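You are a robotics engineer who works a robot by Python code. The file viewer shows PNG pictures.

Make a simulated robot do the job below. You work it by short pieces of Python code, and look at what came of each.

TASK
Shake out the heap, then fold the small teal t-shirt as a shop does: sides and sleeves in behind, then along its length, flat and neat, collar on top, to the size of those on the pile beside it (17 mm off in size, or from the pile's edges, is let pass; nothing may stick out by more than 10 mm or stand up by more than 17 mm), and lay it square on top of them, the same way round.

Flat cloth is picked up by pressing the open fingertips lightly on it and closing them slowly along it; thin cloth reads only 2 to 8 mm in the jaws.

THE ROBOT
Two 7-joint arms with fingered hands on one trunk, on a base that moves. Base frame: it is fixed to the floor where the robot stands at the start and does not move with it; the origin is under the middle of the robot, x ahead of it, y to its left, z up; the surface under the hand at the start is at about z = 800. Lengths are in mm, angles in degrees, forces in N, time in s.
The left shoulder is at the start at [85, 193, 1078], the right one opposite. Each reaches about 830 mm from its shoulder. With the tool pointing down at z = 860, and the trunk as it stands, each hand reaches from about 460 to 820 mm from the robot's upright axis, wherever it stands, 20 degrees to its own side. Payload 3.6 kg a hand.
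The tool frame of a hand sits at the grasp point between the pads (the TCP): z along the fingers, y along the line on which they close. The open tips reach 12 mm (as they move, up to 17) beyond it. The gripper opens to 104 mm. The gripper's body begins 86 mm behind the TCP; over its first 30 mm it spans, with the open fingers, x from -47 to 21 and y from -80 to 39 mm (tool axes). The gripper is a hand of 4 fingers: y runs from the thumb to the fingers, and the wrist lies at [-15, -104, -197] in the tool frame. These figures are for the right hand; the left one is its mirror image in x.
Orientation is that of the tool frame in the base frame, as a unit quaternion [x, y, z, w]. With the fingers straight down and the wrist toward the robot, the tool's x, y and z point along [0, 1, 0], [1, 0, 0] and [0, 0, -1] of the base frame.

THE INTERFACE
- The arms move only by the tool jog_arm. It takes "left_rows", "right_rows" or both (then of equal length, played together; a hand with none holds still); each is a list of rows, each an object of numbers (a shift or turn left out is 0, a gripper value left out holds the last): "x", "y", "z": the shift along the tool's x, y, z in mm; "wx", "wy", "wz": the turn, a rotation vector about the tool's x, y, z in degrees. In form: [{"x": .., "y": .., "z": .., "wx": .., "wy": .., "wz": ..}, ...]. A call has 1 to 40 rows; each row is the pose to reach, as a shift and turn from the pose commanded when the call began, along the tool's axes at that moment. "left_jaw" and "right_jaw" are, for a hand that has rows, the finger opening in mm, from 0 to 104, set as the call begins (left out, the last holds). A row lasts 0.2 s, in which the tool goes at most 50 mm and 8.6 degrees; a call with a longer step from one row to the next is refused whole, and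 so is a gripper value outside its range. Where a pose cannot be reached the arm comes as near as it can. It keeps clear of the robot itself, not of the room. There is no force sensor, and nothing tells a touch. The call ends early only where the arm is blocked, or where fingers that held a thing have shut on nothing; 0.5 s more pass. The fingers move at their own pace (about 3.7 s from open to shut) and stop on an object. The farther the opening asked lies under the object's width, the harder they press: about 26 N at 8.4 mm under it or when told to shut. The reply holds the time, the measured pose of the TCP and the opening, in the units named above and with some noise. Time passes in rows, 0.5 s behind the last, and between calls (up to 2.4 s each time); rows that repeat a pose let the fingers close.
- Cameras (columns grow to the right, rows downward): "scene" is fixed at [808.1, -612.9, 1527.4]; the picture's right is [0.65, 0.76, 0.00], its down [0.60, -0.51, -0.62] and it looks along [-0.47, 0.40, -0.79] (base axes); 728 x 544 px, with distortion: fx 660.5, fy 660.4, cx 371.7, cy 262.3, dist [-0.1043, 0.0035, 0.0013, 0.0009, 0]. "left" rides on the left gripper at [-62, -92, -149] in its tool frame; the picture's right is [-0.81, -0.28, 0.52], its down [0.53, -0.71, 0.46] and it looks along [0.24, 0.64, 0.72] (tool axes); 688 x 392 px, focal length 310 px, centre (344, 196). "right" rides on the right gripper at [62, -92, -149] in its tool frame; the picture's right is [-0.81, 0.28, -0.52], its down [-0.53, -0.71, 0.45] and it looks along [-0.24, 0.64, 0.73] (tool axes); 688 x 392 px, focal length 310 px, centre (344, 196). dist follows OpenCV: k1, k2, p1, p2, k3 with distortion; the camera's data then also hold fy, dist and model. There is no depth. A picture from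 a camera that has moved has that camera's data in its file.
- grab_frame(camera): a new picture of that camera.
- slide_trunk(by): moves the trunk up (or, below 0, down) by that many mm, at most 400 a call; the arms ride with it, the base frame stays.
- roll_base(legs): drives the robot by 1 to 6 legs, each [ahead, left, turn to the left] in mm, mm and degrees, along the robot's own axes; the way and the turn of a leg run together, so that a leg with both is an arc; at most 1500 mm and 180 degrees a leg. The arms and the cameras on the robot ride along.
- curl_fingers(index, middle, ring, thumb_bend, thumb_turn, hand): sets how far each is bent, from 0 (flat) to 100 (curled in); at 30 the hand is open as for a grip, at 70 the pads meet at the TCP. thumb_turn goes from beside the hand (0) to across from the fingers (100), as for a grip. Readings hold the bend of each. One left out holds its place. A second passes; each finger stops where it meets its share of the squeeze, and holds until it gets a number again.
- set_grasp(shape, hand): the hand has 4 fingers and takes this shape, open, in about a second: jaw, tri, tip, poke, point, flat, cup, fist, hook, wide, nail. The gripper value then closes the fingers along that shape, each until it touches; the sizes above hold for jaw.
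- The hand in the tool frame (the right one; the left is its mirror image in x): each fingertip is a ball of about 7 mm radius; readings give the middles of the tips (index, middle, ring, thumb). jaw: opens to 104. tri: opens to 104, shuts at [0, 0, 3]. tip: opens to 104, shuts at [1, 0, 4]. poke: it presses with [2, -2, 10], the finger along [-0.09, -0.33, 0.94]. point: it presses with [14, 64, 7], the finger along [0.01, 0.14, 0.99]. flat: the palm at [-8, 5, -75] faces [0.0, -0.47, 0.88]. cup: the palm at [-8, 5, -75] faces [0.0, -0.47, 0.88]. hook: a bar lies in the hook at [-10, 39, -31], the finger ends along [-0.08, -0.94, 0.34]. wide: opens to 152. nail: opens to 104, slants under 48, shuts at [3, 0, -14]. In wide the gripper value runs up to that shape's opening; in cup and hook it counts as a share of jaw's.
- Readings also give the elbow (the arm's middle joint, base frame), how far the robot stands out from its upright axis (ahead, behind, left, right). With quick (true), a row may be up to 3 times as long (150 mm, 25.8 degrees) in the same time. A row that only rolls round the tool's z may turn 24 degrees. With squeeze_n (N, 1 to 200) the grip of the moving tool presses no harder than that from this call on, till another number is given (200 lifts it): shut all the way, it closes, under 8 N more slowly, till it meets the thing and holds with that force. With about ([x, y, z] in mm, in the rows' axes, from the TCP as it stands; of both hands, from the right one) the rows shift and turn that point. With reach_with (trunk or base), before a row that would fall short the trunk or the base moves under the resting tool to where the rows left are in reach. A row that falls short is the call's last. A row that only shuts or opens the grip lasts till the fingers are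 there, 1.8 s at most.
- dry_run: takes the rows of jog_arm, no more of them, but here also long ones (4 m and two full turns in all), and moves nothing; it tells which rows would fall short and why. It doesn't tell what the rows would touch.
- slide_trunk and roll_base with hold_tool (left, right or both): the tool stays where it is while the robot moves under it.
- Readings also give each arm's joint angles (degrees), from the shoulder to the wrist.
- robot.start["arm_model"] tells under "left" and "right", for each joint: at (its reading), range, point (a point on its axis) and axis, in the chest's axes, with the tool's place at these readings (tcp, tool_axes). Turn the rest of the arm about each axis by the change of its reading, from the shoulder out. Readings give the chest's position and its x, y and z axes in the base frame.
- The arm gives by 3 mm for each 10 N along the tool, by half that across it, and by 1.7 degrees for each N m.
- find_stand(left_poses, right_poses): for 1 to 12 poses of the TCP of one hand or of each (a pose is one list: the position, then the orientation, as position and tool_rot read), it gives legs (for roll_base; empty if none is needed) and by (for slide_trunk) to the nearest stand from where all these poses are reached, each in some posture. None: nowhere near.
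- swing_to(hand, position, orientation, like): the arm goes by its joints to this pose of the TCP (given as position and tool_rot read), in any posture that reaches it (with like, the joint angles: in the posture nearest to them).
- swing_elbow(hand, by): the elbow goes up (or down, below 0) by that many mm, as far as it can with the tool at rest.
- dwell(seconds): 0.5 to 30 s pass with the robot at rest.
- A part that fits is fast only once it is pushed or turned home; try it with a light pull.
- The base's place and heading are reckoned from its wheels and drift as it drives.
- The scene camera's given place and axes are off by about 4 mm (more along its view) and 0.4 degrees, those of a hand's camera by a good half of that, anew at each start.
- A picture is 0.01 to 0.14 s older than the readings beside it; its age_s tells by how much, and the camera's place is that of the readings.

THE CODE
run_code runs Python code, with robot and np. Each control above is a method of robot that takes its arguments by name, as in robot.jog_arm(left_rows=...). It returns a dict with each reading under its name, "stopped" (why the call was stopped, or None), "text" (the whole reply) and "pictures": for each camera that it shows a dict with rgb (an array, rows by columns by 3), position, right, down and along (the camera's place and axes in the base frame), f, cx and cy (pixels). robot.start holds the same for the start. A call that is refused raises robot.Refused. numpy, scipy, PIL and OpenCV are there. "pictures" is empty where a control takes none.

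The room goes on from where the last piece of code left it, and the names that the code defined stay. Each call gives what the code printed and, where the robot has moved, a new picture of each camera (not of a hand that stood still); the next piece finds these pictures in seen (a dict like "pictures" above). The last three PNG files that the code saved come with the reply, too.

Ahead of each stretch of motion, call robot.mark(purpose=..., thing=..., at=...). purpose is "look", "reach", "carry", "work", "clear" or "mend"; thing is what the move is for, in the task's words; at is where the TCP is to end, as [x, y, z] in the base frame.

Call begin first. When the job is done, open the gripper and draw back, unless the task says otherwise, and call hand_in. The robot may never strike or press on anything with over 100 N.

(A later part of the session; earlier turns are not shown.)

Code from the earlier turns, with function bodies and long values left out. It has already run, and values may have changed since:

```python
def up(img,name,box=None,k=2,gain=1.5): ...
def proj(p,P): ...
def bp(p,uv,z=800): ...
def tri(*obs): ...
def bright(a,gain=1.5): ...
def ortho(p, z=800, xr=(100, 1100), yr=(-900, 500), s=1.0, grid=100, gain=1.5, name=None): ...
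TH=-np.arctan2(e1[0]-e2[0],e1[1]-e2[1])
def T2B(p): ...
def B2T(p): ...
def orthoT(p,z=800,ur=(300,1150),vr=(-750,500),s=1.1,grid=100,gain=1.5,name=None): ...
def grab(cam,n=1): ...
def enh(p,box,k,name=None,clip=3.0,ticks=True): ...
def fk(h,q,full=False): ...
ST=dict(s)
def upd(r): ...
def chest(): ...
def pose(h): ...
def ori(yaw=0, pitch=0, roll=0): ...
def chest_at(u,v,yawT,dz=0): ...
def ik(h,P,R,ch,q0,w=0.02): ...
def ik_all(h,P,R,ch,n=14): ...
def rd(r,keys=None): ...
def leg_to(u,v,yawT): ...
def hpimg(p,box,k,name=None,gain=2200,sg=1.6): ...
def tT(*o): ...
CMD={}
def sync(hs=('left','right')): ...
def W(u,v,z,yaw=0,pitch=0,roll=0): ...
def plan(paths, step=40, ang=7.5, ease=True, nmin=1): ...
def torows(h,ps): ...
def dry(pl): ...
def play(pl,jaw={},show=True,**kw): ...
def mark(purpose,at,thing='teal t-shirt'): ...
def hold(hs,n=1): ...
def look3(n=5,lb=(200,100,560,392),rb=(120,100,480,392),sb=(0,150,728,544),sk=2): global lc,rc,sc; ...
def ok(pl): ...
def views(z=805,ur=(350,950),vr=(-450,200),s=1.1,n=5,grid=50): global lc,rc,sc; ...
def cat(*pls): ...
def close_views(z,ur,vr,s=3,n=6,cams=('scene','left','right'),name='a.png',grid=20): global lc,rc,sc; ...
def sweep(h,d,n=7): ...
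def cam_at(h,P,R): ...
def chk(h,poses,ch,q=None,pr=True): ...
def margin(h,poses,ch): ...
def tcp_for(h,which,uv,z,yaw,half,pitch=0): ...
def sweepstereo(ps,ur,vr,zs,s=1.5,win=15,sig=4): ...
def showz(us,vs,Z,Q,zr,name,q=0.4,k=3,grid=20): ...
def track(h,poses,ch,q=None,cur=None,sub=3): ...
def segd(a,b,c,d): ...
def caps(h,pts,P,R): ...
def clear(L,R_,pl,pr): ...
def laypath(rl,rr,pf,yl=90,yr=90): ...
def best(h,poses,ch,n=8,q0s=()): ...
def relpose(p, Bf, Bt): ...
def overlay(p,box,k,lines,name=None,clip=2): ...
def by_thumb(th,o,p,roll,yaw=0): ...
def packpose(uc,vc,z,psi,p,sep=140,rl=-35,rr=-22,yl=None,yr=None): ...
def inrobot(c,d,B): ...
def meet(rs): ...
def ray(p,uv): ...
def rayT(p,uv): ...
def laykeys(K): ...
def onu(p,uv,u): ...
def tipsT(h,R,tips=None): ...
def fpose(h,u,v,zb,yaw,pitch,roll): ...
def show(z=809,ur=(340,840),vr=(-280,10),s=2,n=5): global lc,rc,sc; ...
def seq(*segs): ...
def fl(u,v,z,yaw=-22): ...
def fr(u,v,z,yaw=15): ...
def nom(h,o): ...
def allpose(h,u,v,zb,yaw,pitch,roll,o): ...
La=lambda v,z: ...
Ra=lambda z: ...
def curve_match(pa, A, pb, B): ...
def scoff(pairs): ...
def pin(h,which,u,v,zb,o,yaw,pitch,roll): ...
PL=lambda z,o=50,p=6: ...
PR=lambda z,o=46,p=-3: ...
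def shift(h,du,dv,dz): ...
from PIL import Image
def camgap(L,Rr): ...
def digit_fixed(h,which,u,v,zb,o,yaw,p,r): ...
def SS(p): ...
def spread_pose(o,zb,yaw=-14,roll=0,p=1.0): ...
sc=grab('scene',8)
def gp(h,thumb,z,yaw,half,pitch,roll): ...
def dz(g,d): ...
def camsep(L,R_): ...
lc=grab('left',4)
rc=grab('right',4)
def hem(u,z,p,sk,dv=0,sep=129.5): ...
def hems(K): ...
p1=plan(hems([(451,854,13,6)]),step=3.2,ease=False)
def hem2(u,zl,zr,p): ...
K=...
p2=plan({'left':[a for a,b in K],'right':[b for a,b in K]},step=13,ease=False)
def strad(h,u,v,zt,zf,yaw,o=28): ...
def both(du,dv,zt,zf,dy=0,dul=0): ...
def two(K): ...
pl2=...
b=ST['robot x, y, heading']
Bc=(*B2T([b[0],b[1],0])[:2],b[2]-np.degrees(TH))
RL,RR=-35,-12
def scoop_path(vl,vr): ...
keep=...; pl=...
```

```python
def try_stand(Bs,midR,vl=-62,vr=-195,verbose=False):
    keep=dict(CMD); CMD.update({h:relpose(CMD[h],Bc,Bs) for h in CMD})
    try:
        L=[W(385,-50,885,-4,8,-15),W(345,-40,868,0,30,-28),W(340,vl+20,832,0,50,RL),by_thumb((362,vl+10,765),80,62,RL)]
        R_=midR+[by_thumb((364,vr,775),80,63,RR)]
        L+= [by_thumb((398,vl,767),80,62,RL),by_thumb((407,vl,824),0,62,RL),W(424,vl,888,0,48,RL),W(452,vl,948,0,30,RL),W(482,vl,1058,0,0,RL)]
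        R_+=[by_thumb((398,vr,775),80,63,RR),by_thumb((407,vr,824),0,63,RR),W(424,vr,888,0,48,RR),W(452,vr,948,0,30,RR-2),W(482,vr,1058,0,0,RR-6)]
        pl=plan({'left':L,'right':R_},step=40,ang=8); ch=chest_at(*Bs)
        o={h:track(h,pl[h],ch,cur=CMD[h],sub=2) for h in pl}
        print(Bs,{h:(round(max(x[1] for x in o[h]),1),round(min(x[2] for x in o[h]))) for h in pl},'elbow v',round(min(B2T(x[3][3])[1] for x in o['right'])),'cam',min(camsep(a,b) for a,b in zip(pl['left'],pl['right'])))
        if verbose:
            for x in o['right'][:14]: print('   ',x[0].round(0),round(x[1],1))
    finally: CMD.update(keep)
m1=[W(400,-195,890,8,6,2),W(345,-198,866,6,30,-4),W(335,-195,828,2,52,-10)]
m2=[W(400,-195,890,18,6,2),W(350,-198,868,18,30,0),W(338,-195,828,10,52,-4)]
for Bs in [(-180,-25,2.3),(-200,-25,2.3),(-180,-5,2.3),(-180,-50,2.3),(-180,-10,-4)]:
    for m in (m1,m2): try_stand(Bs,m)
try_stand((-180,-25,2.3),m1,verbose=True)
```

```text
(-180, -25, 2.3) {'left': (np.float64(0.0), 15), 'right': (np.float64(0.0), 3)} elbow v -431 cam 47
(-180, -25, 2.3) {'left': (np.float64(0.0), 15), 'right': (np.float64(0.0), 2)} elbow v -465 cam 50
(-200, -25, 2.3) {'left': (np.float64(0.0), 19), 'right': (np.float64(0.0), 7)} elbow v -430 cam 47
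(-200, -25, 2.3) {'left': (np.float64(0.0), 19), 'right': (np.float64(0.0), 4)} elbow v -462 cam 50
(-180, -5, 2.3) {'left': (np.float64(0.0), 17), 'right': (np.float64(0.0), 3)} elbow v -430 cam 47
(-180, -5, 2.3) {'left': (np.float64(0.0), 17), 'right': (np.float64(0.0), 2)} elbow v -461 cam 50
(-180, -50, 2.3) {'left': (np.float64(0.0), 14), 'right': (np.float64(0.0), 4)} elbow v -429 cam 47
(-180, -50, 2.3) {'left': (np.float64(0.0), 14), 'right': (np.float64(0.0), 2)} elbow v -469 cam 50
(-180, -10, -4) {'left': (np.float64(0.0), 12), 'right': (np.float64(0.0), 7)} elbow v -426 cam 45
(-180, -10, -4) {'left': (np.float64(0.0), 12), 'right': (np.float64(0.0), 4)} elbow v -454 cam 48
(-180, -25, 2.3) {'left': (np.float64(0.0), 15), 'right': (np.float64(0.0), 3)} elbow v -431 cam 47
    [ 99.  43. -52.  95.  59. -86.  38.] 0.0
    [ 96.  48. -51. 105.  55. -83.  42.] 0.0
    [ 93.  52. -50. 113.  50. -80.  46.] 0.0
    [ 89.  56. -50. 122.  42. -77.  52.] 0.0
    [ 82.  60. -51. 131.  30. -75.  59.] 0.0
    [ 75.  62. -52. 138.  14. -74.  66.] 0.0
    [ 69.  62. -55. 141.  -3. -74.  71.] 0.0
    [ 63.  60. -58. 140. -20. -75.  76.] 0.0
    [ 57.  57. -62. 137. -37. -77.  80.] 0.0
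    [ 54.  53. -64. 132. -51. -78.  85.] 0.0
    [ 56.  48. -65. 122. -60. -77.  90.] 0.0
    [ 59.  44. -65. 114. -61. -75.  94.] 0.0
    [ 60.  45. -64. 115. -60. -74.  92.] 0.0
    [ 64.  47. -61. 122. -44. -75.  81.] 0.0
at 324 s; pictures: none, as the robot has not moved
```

```python
mark('reach',T2B([385,-195,815]),'collar end of the teal t-shirt')
r=robot.roll_base(legs=[leg_to(-200,-25,2.3)]); upd(r); sync(); rd(r)
L=[W(380,-55,885,-4,6,-14),W(345,-42,868,0,30,-28),W(338,-42,832,0,50,RL)]
R_=[W(385,-196,888,7,6,2),W(345,-198,866,5,30,-4),W(335,-195,828,2,52,-10)]
pl=plan({'left':L,'right':R_},step=36,ang=8)
print([camsep(a,b) for a,b in zip(pl['left'],pl['right'])])
for h in pl: print(h,[ (tipsT(h,p[1],nom(h,min(80,29+5.6*i)))+B2T(p[0]))[[0,3]][:,[0,2]].round(0).tolist() for i,p in enumerate(pl[h])])
if ok(pl):
    play(pl,{'left':80,'right':80})
    show(z=815,ur=(330,640),vr=(-260,10),s=2.2)
    Image.fromarray(np.vstack([enh(lc,(0,0,688,392),2,clip=2),enh(rc,(0,0,688,392),2,clip=2)])).save('b.png')
    enh(sc,(220,180,480,420),5,'s.png',clip=2)
```

```text
t 325.7 stopped None
left T [415.6 -78.6 878.1] ypr [ -7.7 -11.8  -5.1] open 29.1 q [127.   7. -94.  69.  76. -69.  57.] elb [ 184.  192. 1097.]
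right T [ 419.2 -193.9  877.9] ypr [  7.  -12.    4.8] open 29.0 q [101.  40. -53.  88.  60. -87.  34.] elb [ 137. -389.  999.]
base T [-205.4  -29.8] 2.7 chest [-137.  -25. 1091.] [0.782, -0.2835, -0.555]
[44, 62, 78, 89, 100, 108, 113, 113, 112, 110, 110]
left [[[428.0, 874.0], [386.0, 881.0]], [[419.0, 880.0], [370.0, 882.0]], [[410.0, 884.0], [356.0, 880.0]], [[402.0, 887.0], [343.0, 876.0]], [[393.0, 888.0], [330.0, 868.0]], [[385.0, 888.0], [320.0, 859.0]], [[379.0, 887.0], [313.0, 848.0]], [[376.0, 884.0], [310.0, 835.0]], [[373.0, 879.0], [308.0, 819.0]], [[370.0, 872.0], [308.0, 801.0]], [[368.0, 868.0], [309.0, 794.0]]]
right [[[432.0, 875.0], [390.0, 882.0]], [[423.0, 881.0], [375.0, 884.0]], [[415.0, 886.0], [361.0, 883.0]], [[406.0, 888.0], [347.0, 879.0]], [[396.0, 887.0], [333.0, 870.0]], [[387.0, 885.0], [321.0, 858.0]], [[381.0, 882.0], [313.0, 846.0]], [[377.0, 878.0], [309.0, 831.0]], [[373.0, 873.0], [307.0, 815.0]], [[369.0, 866.0], [307.0, 796.0]], [[368.0, 862.0], [308.0, 789.0]]]
dry 11 rows: every row is in reach
t 328.3 stopped None
left T [337.7 -41.8 830.9] ypr [  0.2  50.  -35.2] open 79.0 q [ 91.  39. -99. 114. -49. -55. 131.] elb [ 82. 351. 937.]
right T [ 335.2 -194.6  827.4] ypr [ 2.1 51.9 -9.9] open 79.4 q [ 57.  53. -63. 128. -46. -75.  85.] elb [  -6. -444.  893.]
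base T [-206.   -29.8] 2.7 chest [-137.  -25. 1092.] [0.782, -0.2835, -0.5551]
NOTE ["left joints allow a turn about the tool's z of: [150.0, -150.0]", "right joints allow a turn about the tool's z of: [150.0, -300.0]"]
at 328 s; pictures: scene, right, left, a.png, b.png, s.png
```

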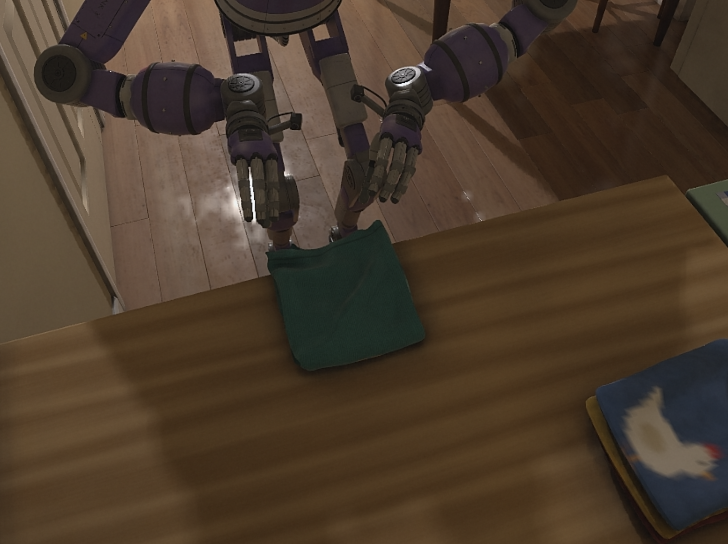

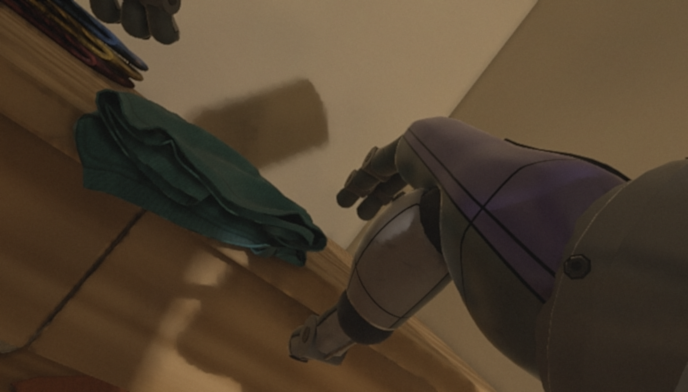

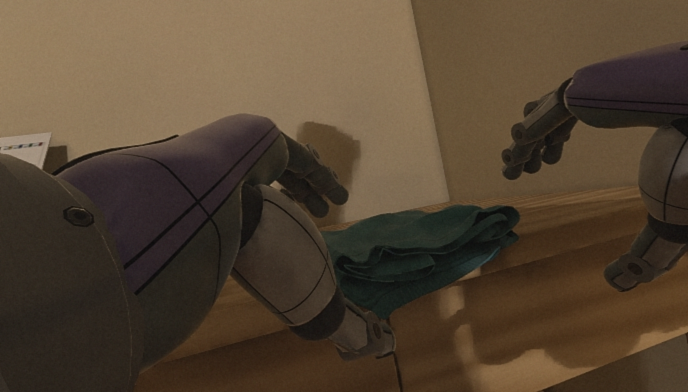

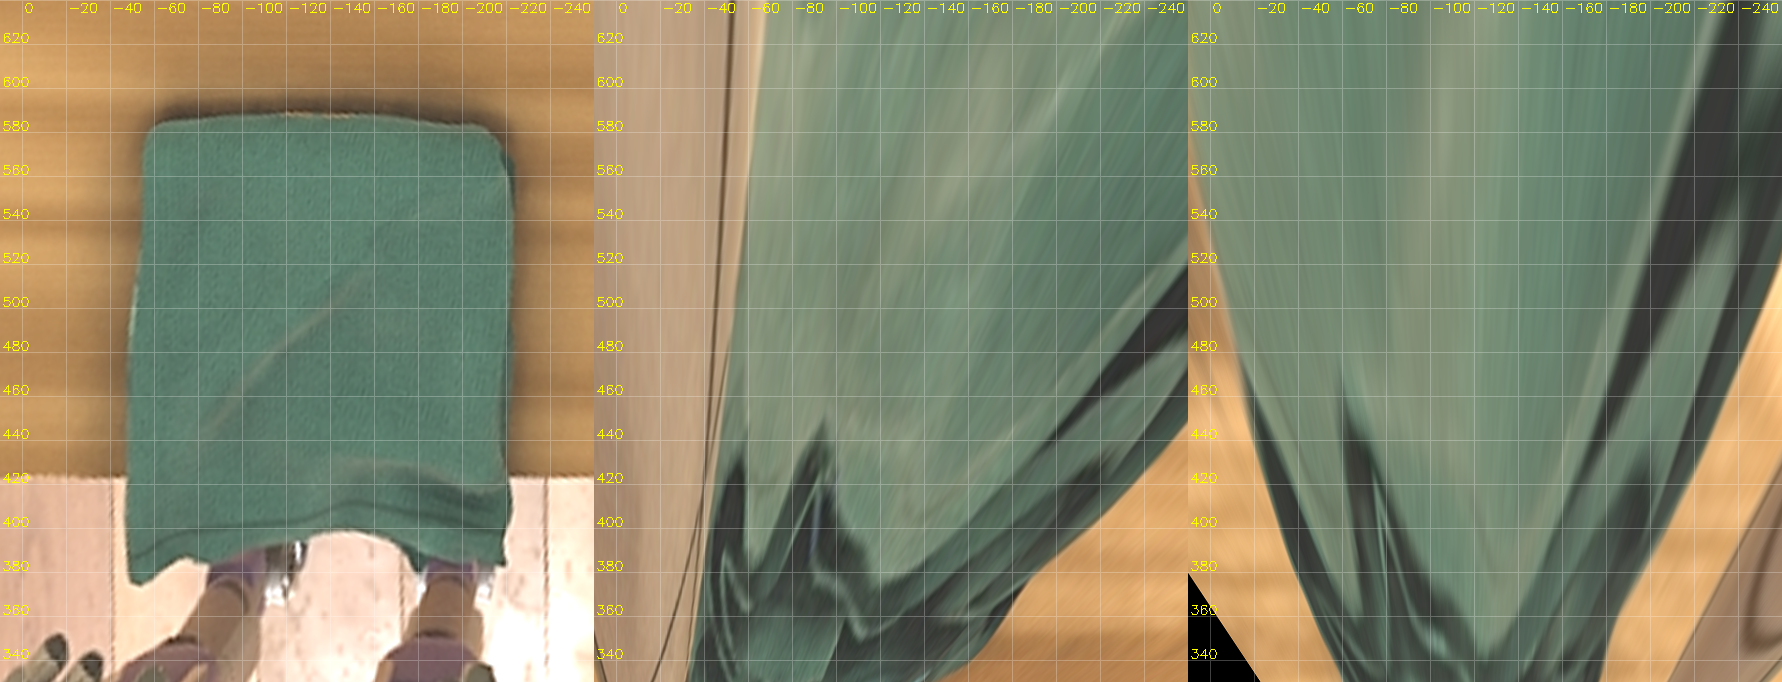

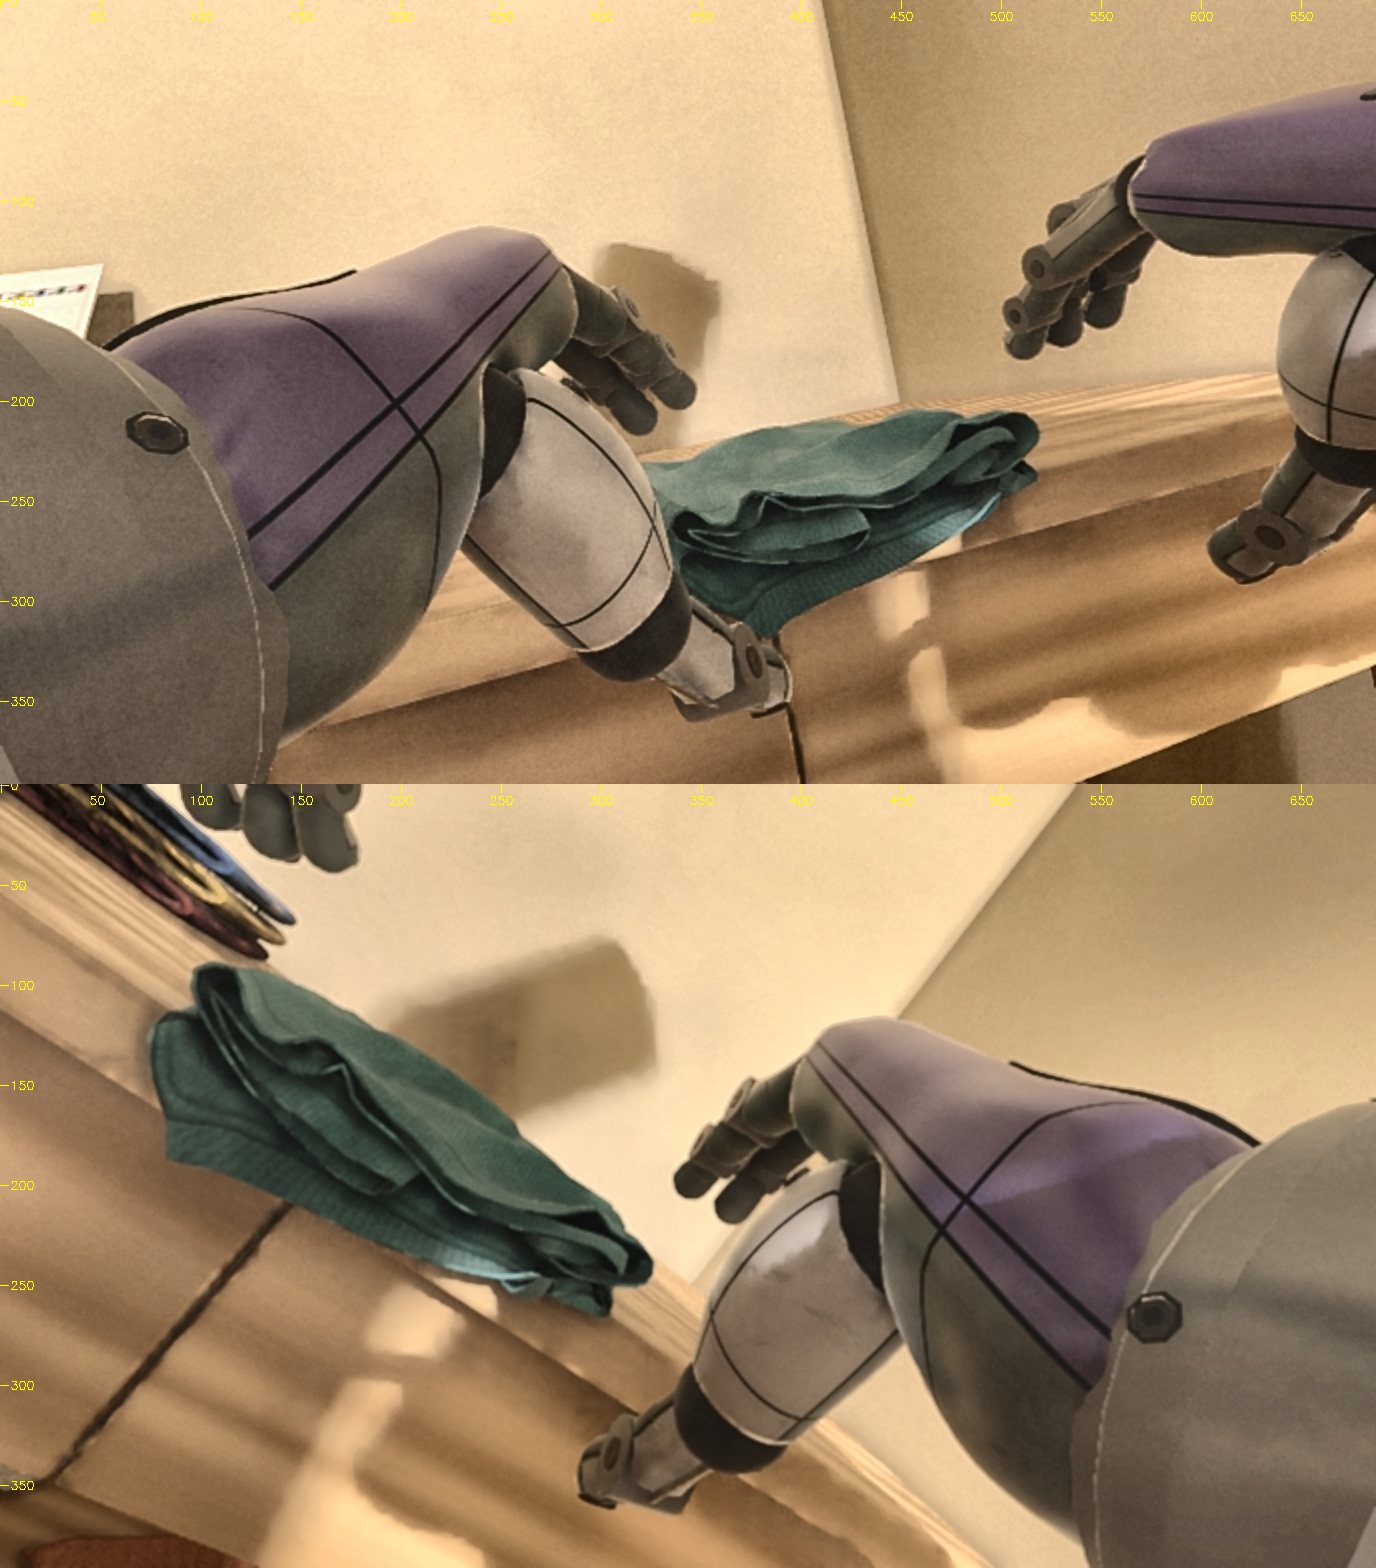

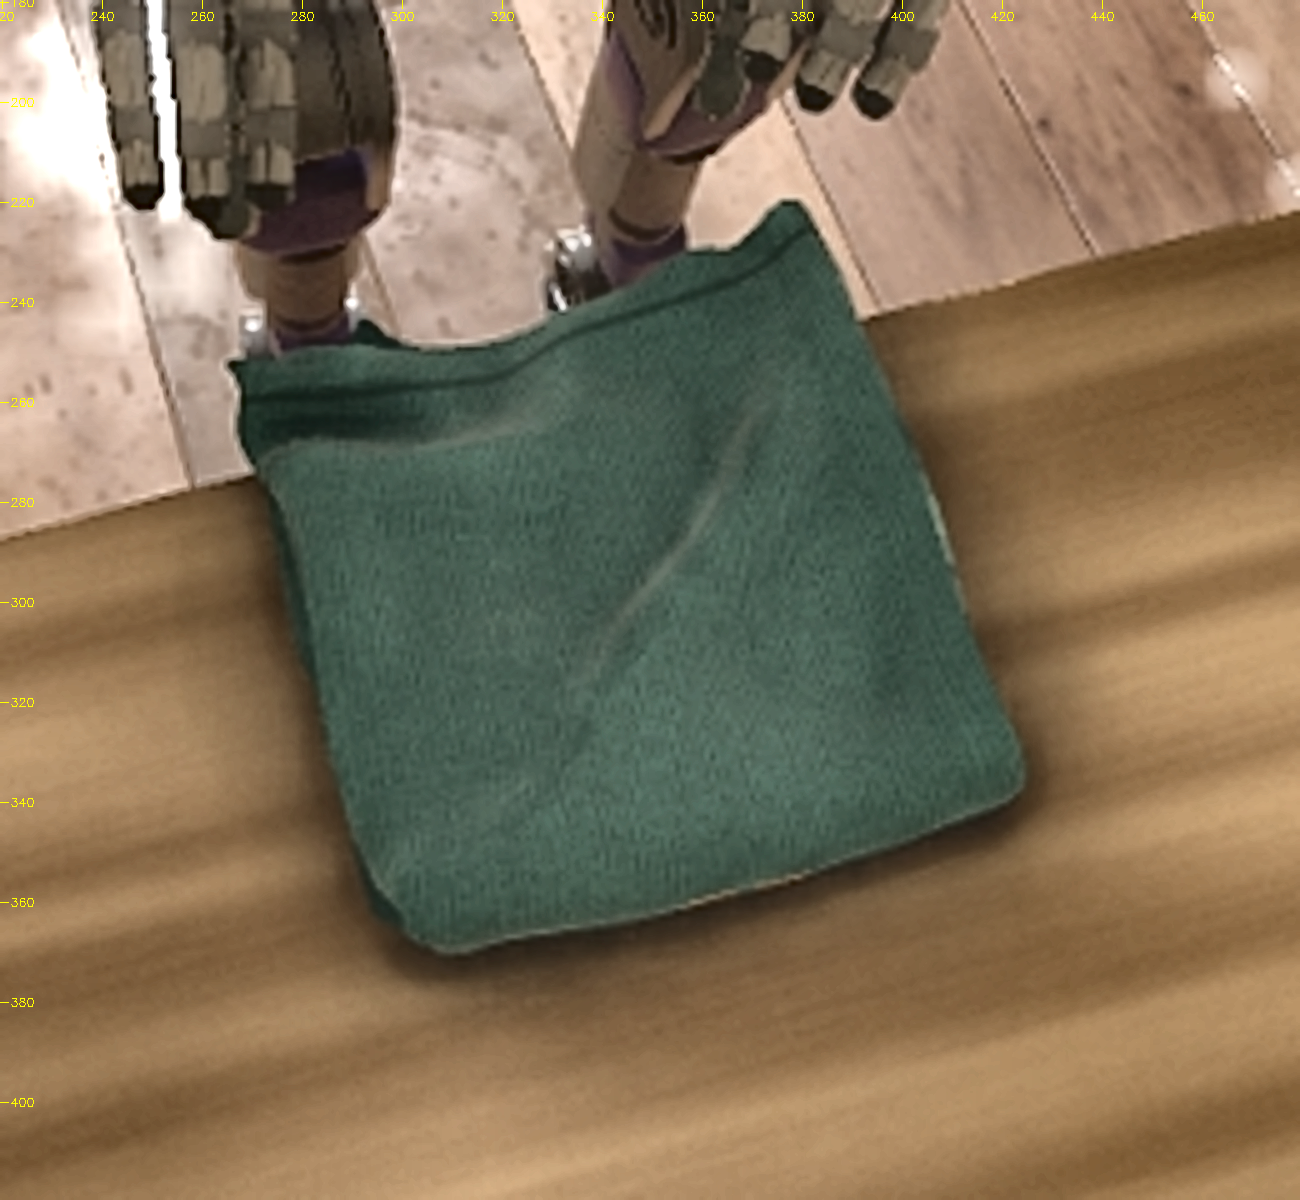

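```python
S=SS(sc)
print('L neck tip',tT((lc,(381,319)),(rc,(84,187))))
print('R neck tip',tT((lc,(489,258)),(rc,(252,254))))
print('R shoulder',tT((lc,(517,241)),(rc,(302,265))))
print('R hem corner',tT((lc,(519,216)),(rc,(326,245))), tT((rc,(326,245)),(S,(266,252))))
print('L hem corner',tT((rc,(101,92)),(S,(378,220))))
print('L flap corner',tT((lc,(433,269)),(rc,(203,200))))
print('hem kink',tT((lc,(383,247)),(rc,(170,141))))
print('L shoulder',[B2T(bp(rc,(80,115),z)).round(0) for z in (800,805,810)], rayT(rc,(80,115)))
lines=[([B2T(pose(h)[0]+pose(h)[1].apply(t)) for t in ST[h+'_fingertips']],(255,0,0)) for h in ('left','right')]
overlay(S,(220,160,430,280),6,lines,'s.png')
E=[([(413,v,800.7) for v in range(-320,60,8)],(255,0,0)),([(413,v,772.7) for v in range(-320,60,8)],(0,0,255))]
overlay(lc,(300,170,688,392),3,E,'l.png'); overlay(rc,(0,50,400,340),3,E,'r.png')
```

```text
L neck tip (array([373.8, -65.4, 772.6]), array([1.5, 1.5]))
R neck tip (array([ 375.8, -162.2,  793.8]), array([3.1, 3.1]))
R shoulder (array([ 386. , -198.8,  801.8]), array([0.3, 0.3]))
R hem corner (array([ 382.2, -202.3,  823.5]), array([0.4, 0.4])) (array([ 393.5, -208.2,  823.4]), array([1.1, 1.1]))
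L hem corner (array([378.8, -40.9, 816.8]), array([0.9, 0.9]))
L flap corner (array([ 382.1, -116.4,  798.8]), array([1.3, 1.3]))
hem kink (array([385.7, -80.4, 819.6]), array([2.4, 2.4]))
L shoulder [array([382., -39., 800.]), array([355., -48., 805.]), array([328., -58., 810.])] (array([ 168.99421677, -113.8047657 ,  839.4       ]), array([ 0.92944401,  0.32654355, -0.17176478]))
at 328 s; pictures: s.png, l.png, r.png
```

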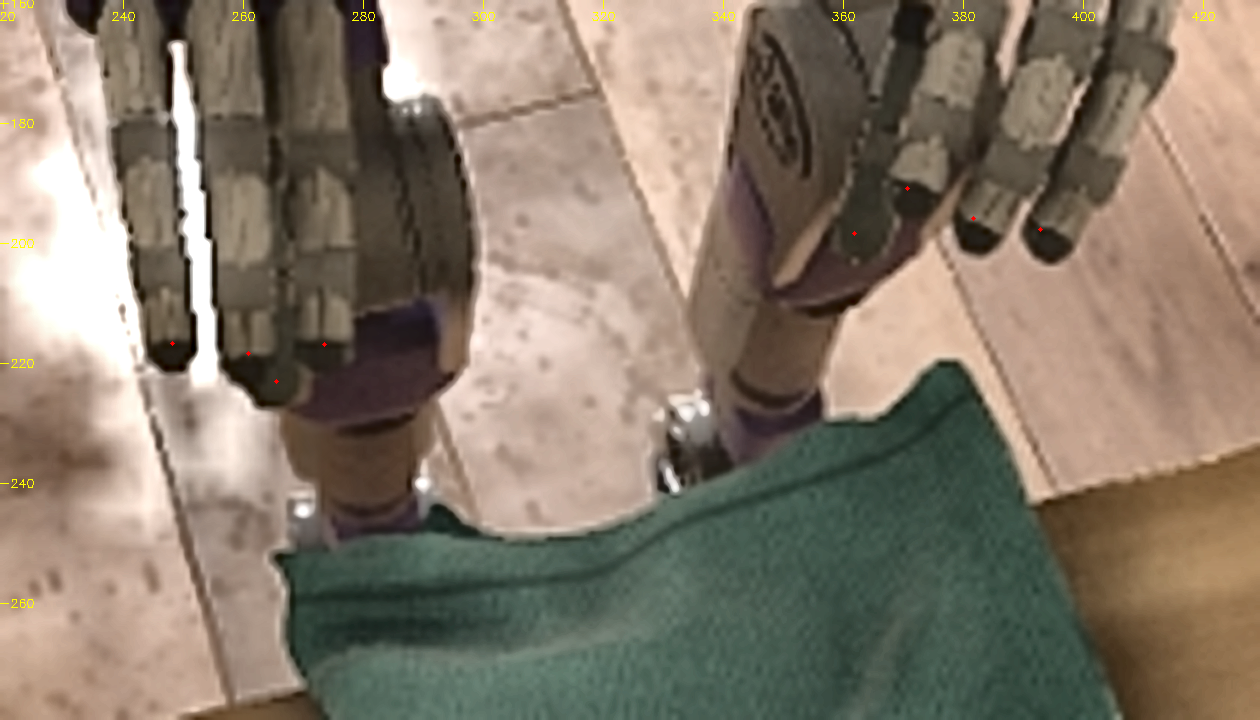

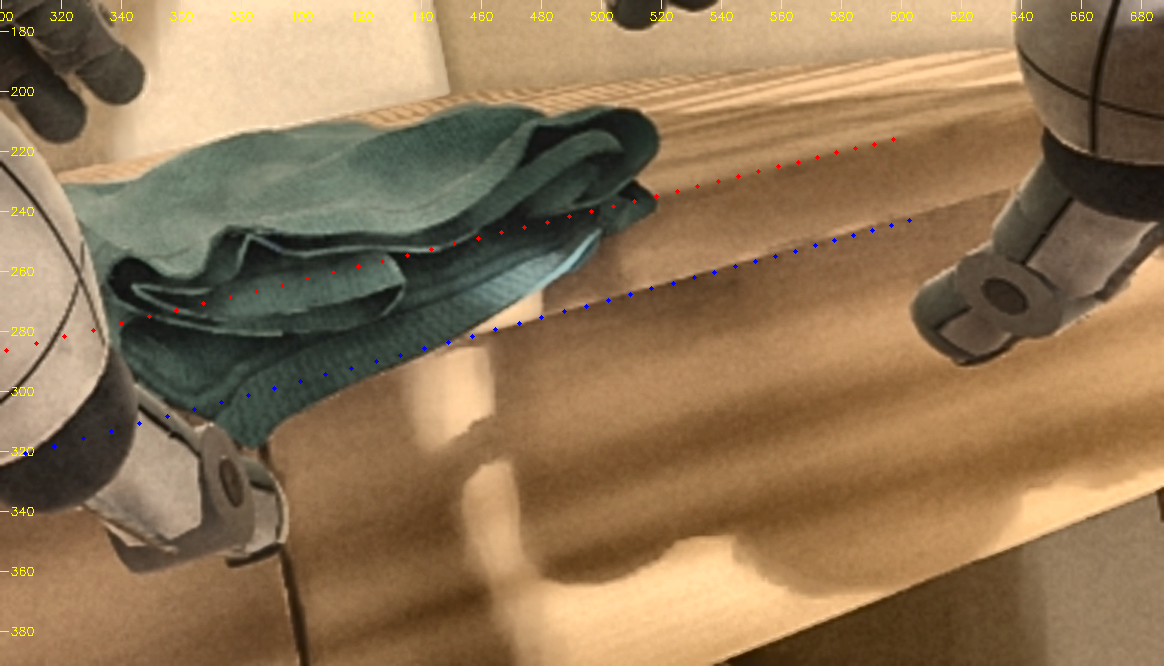

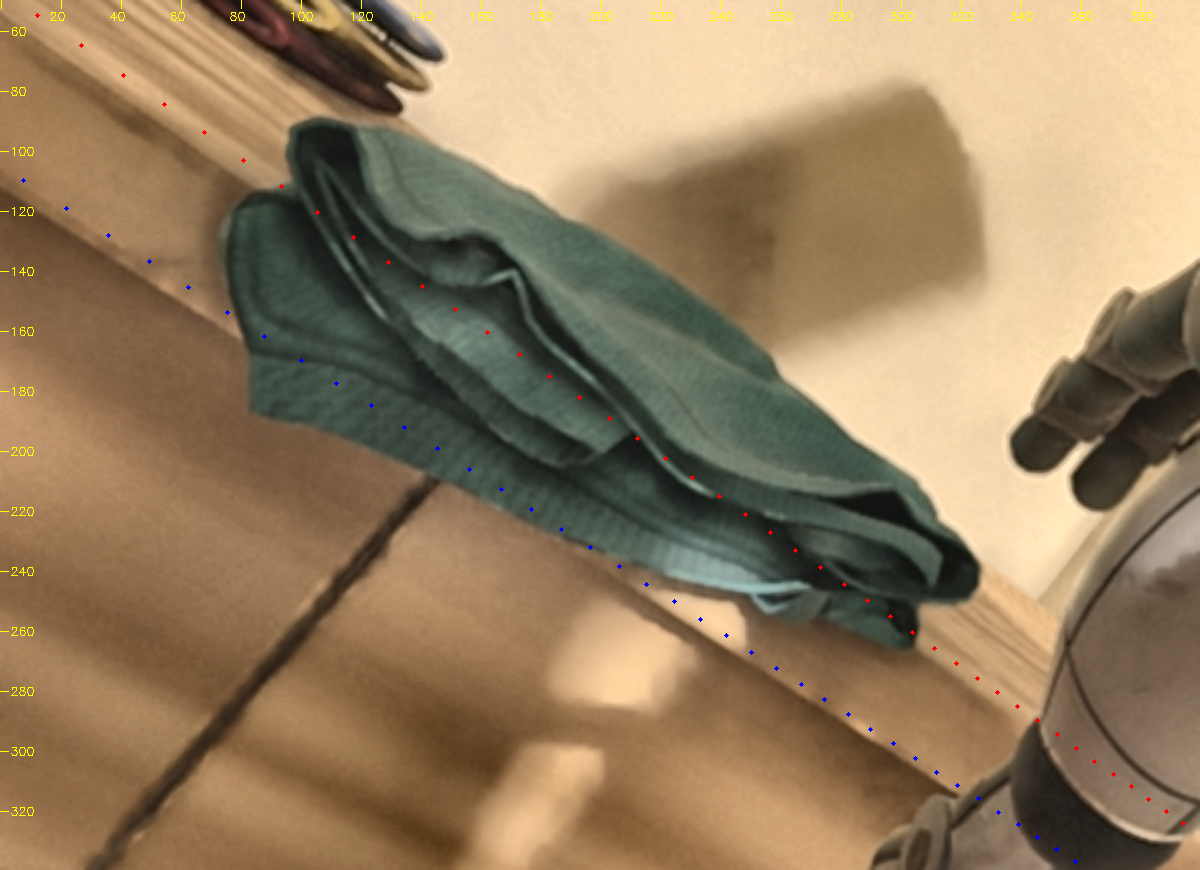

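```python
VL,VR=-57,-189
pl=plan({'left':[by_thumb((335,-42,765),80,58,RL),by_thumb((366,-45,757),80,62,RL),by_thumb((398,VL+1,760),80,62,RL)],
         'right':[by_thumb((338,VR-2,778),80,59,RR),by_thumb((368,VR-1,773),80,63,RR),by_thumb((399,VR,773),80,63,RR)]},step=18,ang=5)
for h in pl: print(h,(tipsT(h,pl[h][-1][1],nom(h,80))+B2T(pl[h][-1][0])).round(0).tolist())
if ok(pl):
    mark('reach',pl['right'][-1][0],'collar end of the teal t-shirt')
    r=play(pl)
    sc=grab('scene',4); lc=grab('left',5); rc=grab('right',5)
    Image.fromarray(np.vstack([enh(lc,(0,0,688,392),2,clip=2),enh(rc,(0,0,688,392),2,clip=2)])).save('b.png'); enh(sc,(220,180,460,400),4,'a.png',clip=2.0)
```

```text
left [[440.0, -62.0, 844.0], [449.0, -48.0, 840.0], [454.0, -32.0, 837.0], [398.0, -56.0, 760.0]]
right [[444.0, -183.0, 856.0], [441.0, -200.0, 858.0], [435.0, -215.0, 861.0], [399.0, -189.0, 773.0]]
dry 7 rows: every row is in reach
t 330.3 stopped None
left T [418.1 -54.5 803. ] ypr [  0.4  61.9 -35.5] open 79.0 q [ 89.  27. -97.  86. -73. -51. 151.] elb [103. 294. 912.]
right T [ 417.7 -188.5  816.1] ypr [  0.1  62.8 -12.1] open 79.4 q [ 63.  40. -63. 105. -60. -70.  95.] elb [  29. -394.  864.]
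base T [-206.   -29.8] 2.7 chest [-137.  -25. 1092.] [0.782, -0.2835, -0.555]
NOTE ["left joints allow a turn about the tool's z of: [160.0, -200.0]", "right joints allow a turn about the tool's z of: [170.0, -310.0]"]
at 330 s; pictures: scene, right, left, b.png, a.png
```

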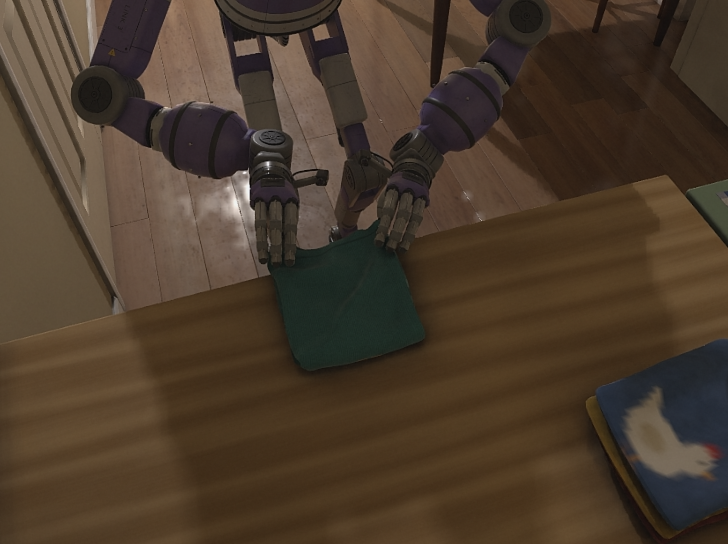

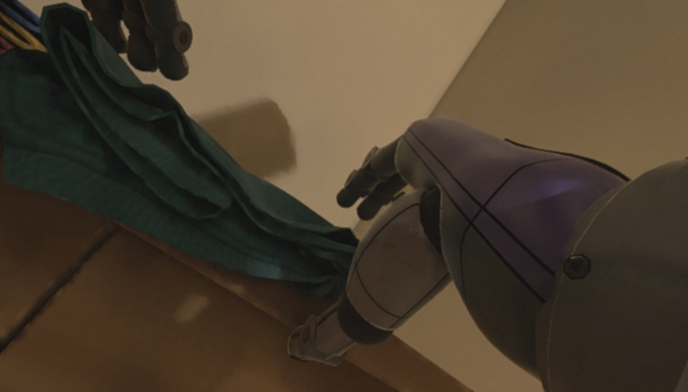

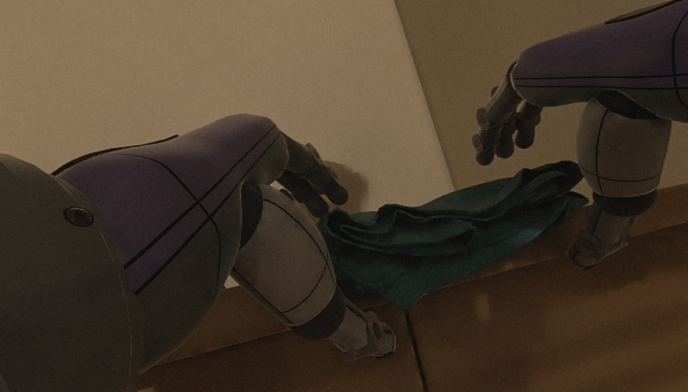

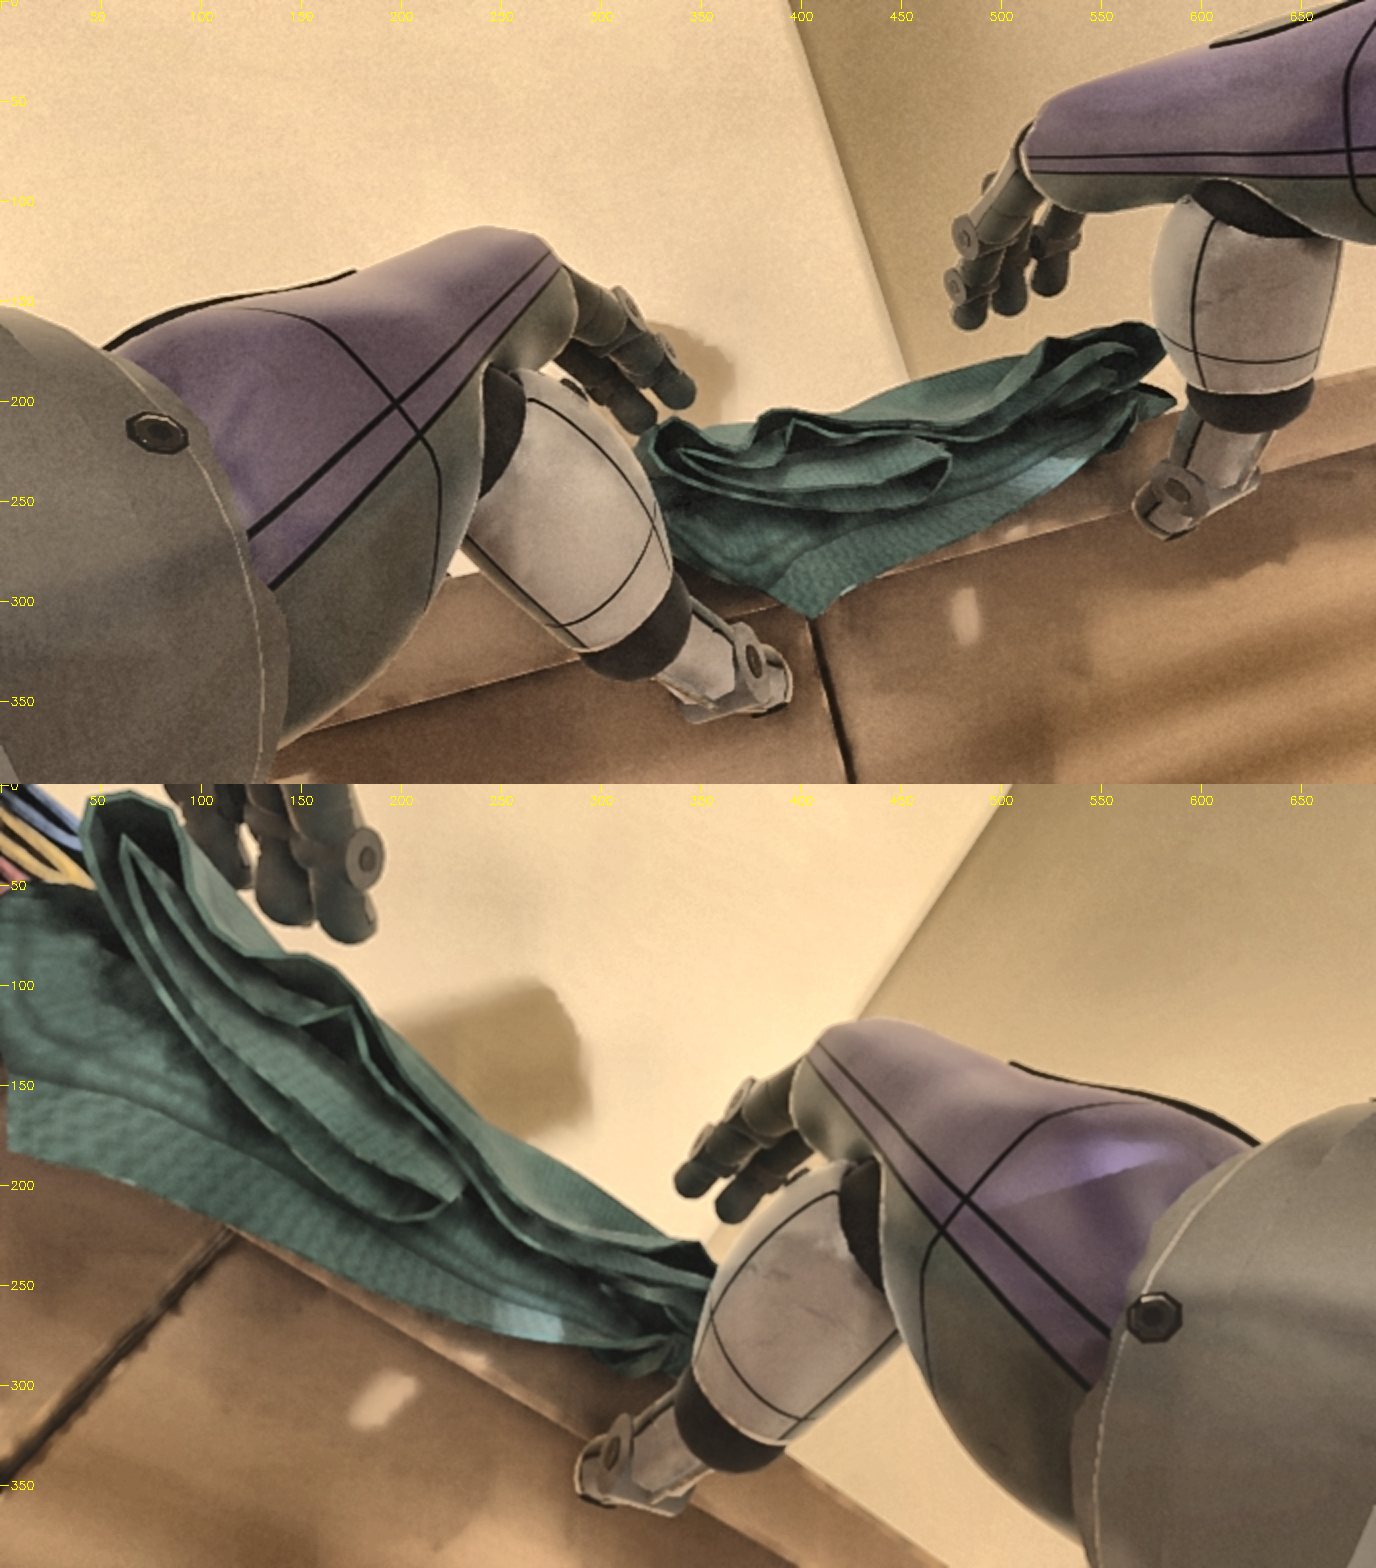

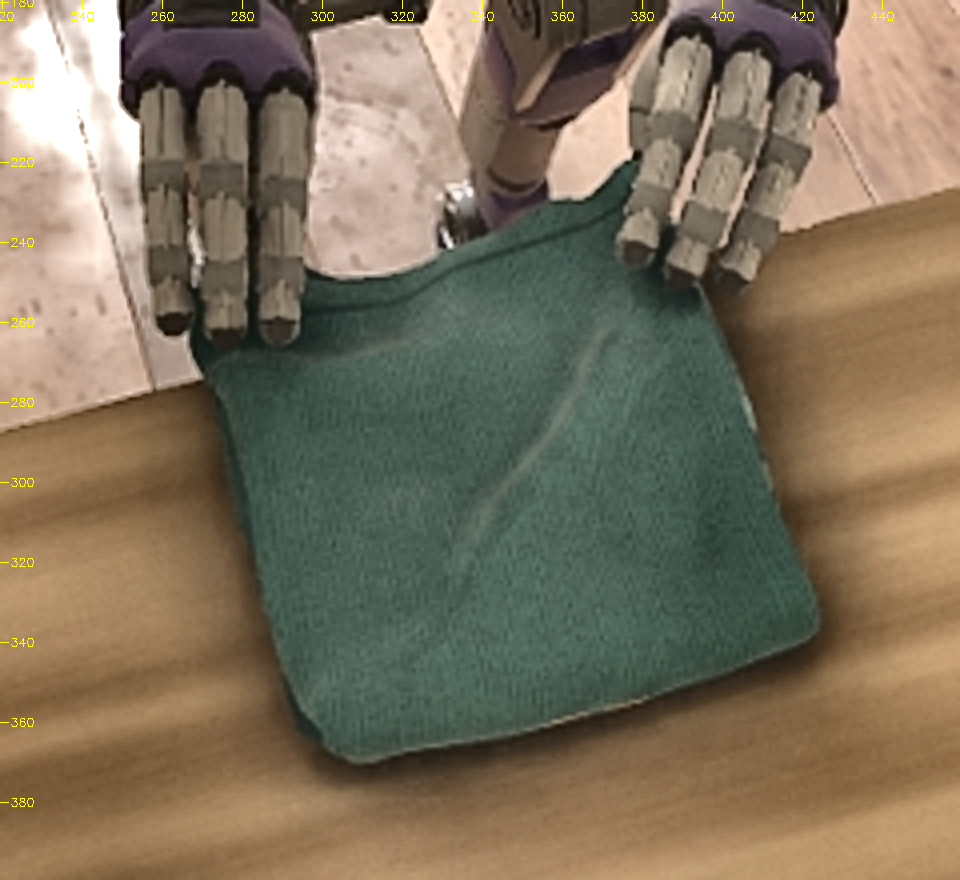

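```python
O=[80,62,45,28,12,0]; rows={'left':[],'right':[]}
for i in range(16):
    o=max(0,80-5.6*(i+1)); f=lambda a:np.interp(-o,[-x for x in O],a)
    rows['left'].append(by_thumb((f([398,400,401,404,407,409]),VL,f([760,781,799,814,821,824])),o,62,RL))
    rows['right'].append(by_thumb((f([399,400,402,405,409,411]),VR,f([773,788,802,814,821,824])),o,63,RR))
if ok(rows):
    r=play(rows,jaw={'left':0,'right':0})
    for h in('left','right'):
        P,R=pose(h); print(h,[B2T(P+R.apply(t)).round().tolist() for t in ST[h+'_fingertips']],ST[h+'_fingertips'])
    sc=grab('scene',4); lc=grab('left',5); rc=grab('right',5)
    Image.fromarray(np.vstack([enh(lc,(0,0,688,392),2,clip=2),enh(rc,(0,0,688,392),2,clip=2)])).save('b.png'); orthoT(SS(sc),z=815,ur=(340,620),vr=(-260,10),s=3.5,grid=20,gain=2.6,name='a.png')
```

```text
dry 16 rows: every row is in reach
t 333.8 stopped None
left T [411.  -55.3 831.4] ypr [  0.4  61.9 -35.5] open 0.0 q [ 91.  30. -97.  92. -68. -51. 146.] elb [104. 307. 924.]
right T [ 412.1 -188.5  831.2] ypr [  0.1  62.8 -12.1] open 0.0 q [ 62.  42. -62. 109. -58. -70.  92.] elb [  28. -398.  868.]
base T [-206.   -29.8] 2.7 chest [-137.  -25. 1092.] [0.7822, -0.2835, -0.5548]
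NOTE ["left joints allow a turn about the tool's z of: [160.0, -190.0]", "right joints allow a turn about the tool's z of: [170.0, -310.0]"]
left [[413.0, -64.0, 835.0], [423.0, -47.0, 829.0], [425.0, -33.0, 824.0], [407.0, -59.0, 818.0]] [[-7.4, 3.7, 5.4], [13.2, 4.0, 5.0], [27.1, 0.2, 0.0], [-0.9, -13.8, 4.3]]
right [[419.0, -183.0, 832.0], [414.0, -202.0, 834.0], [407.0, -216.0, 833.0], [409.0, -188.0, 817.0]] [[7.0, 4.3, 4.2], [-12.8, 3.5, 3.6], [-28.2, -0.6, 0.2], [1.3, -14.2, 3.7]]
at 334 s; pictures: scene, right, left, b.png, a.png
```

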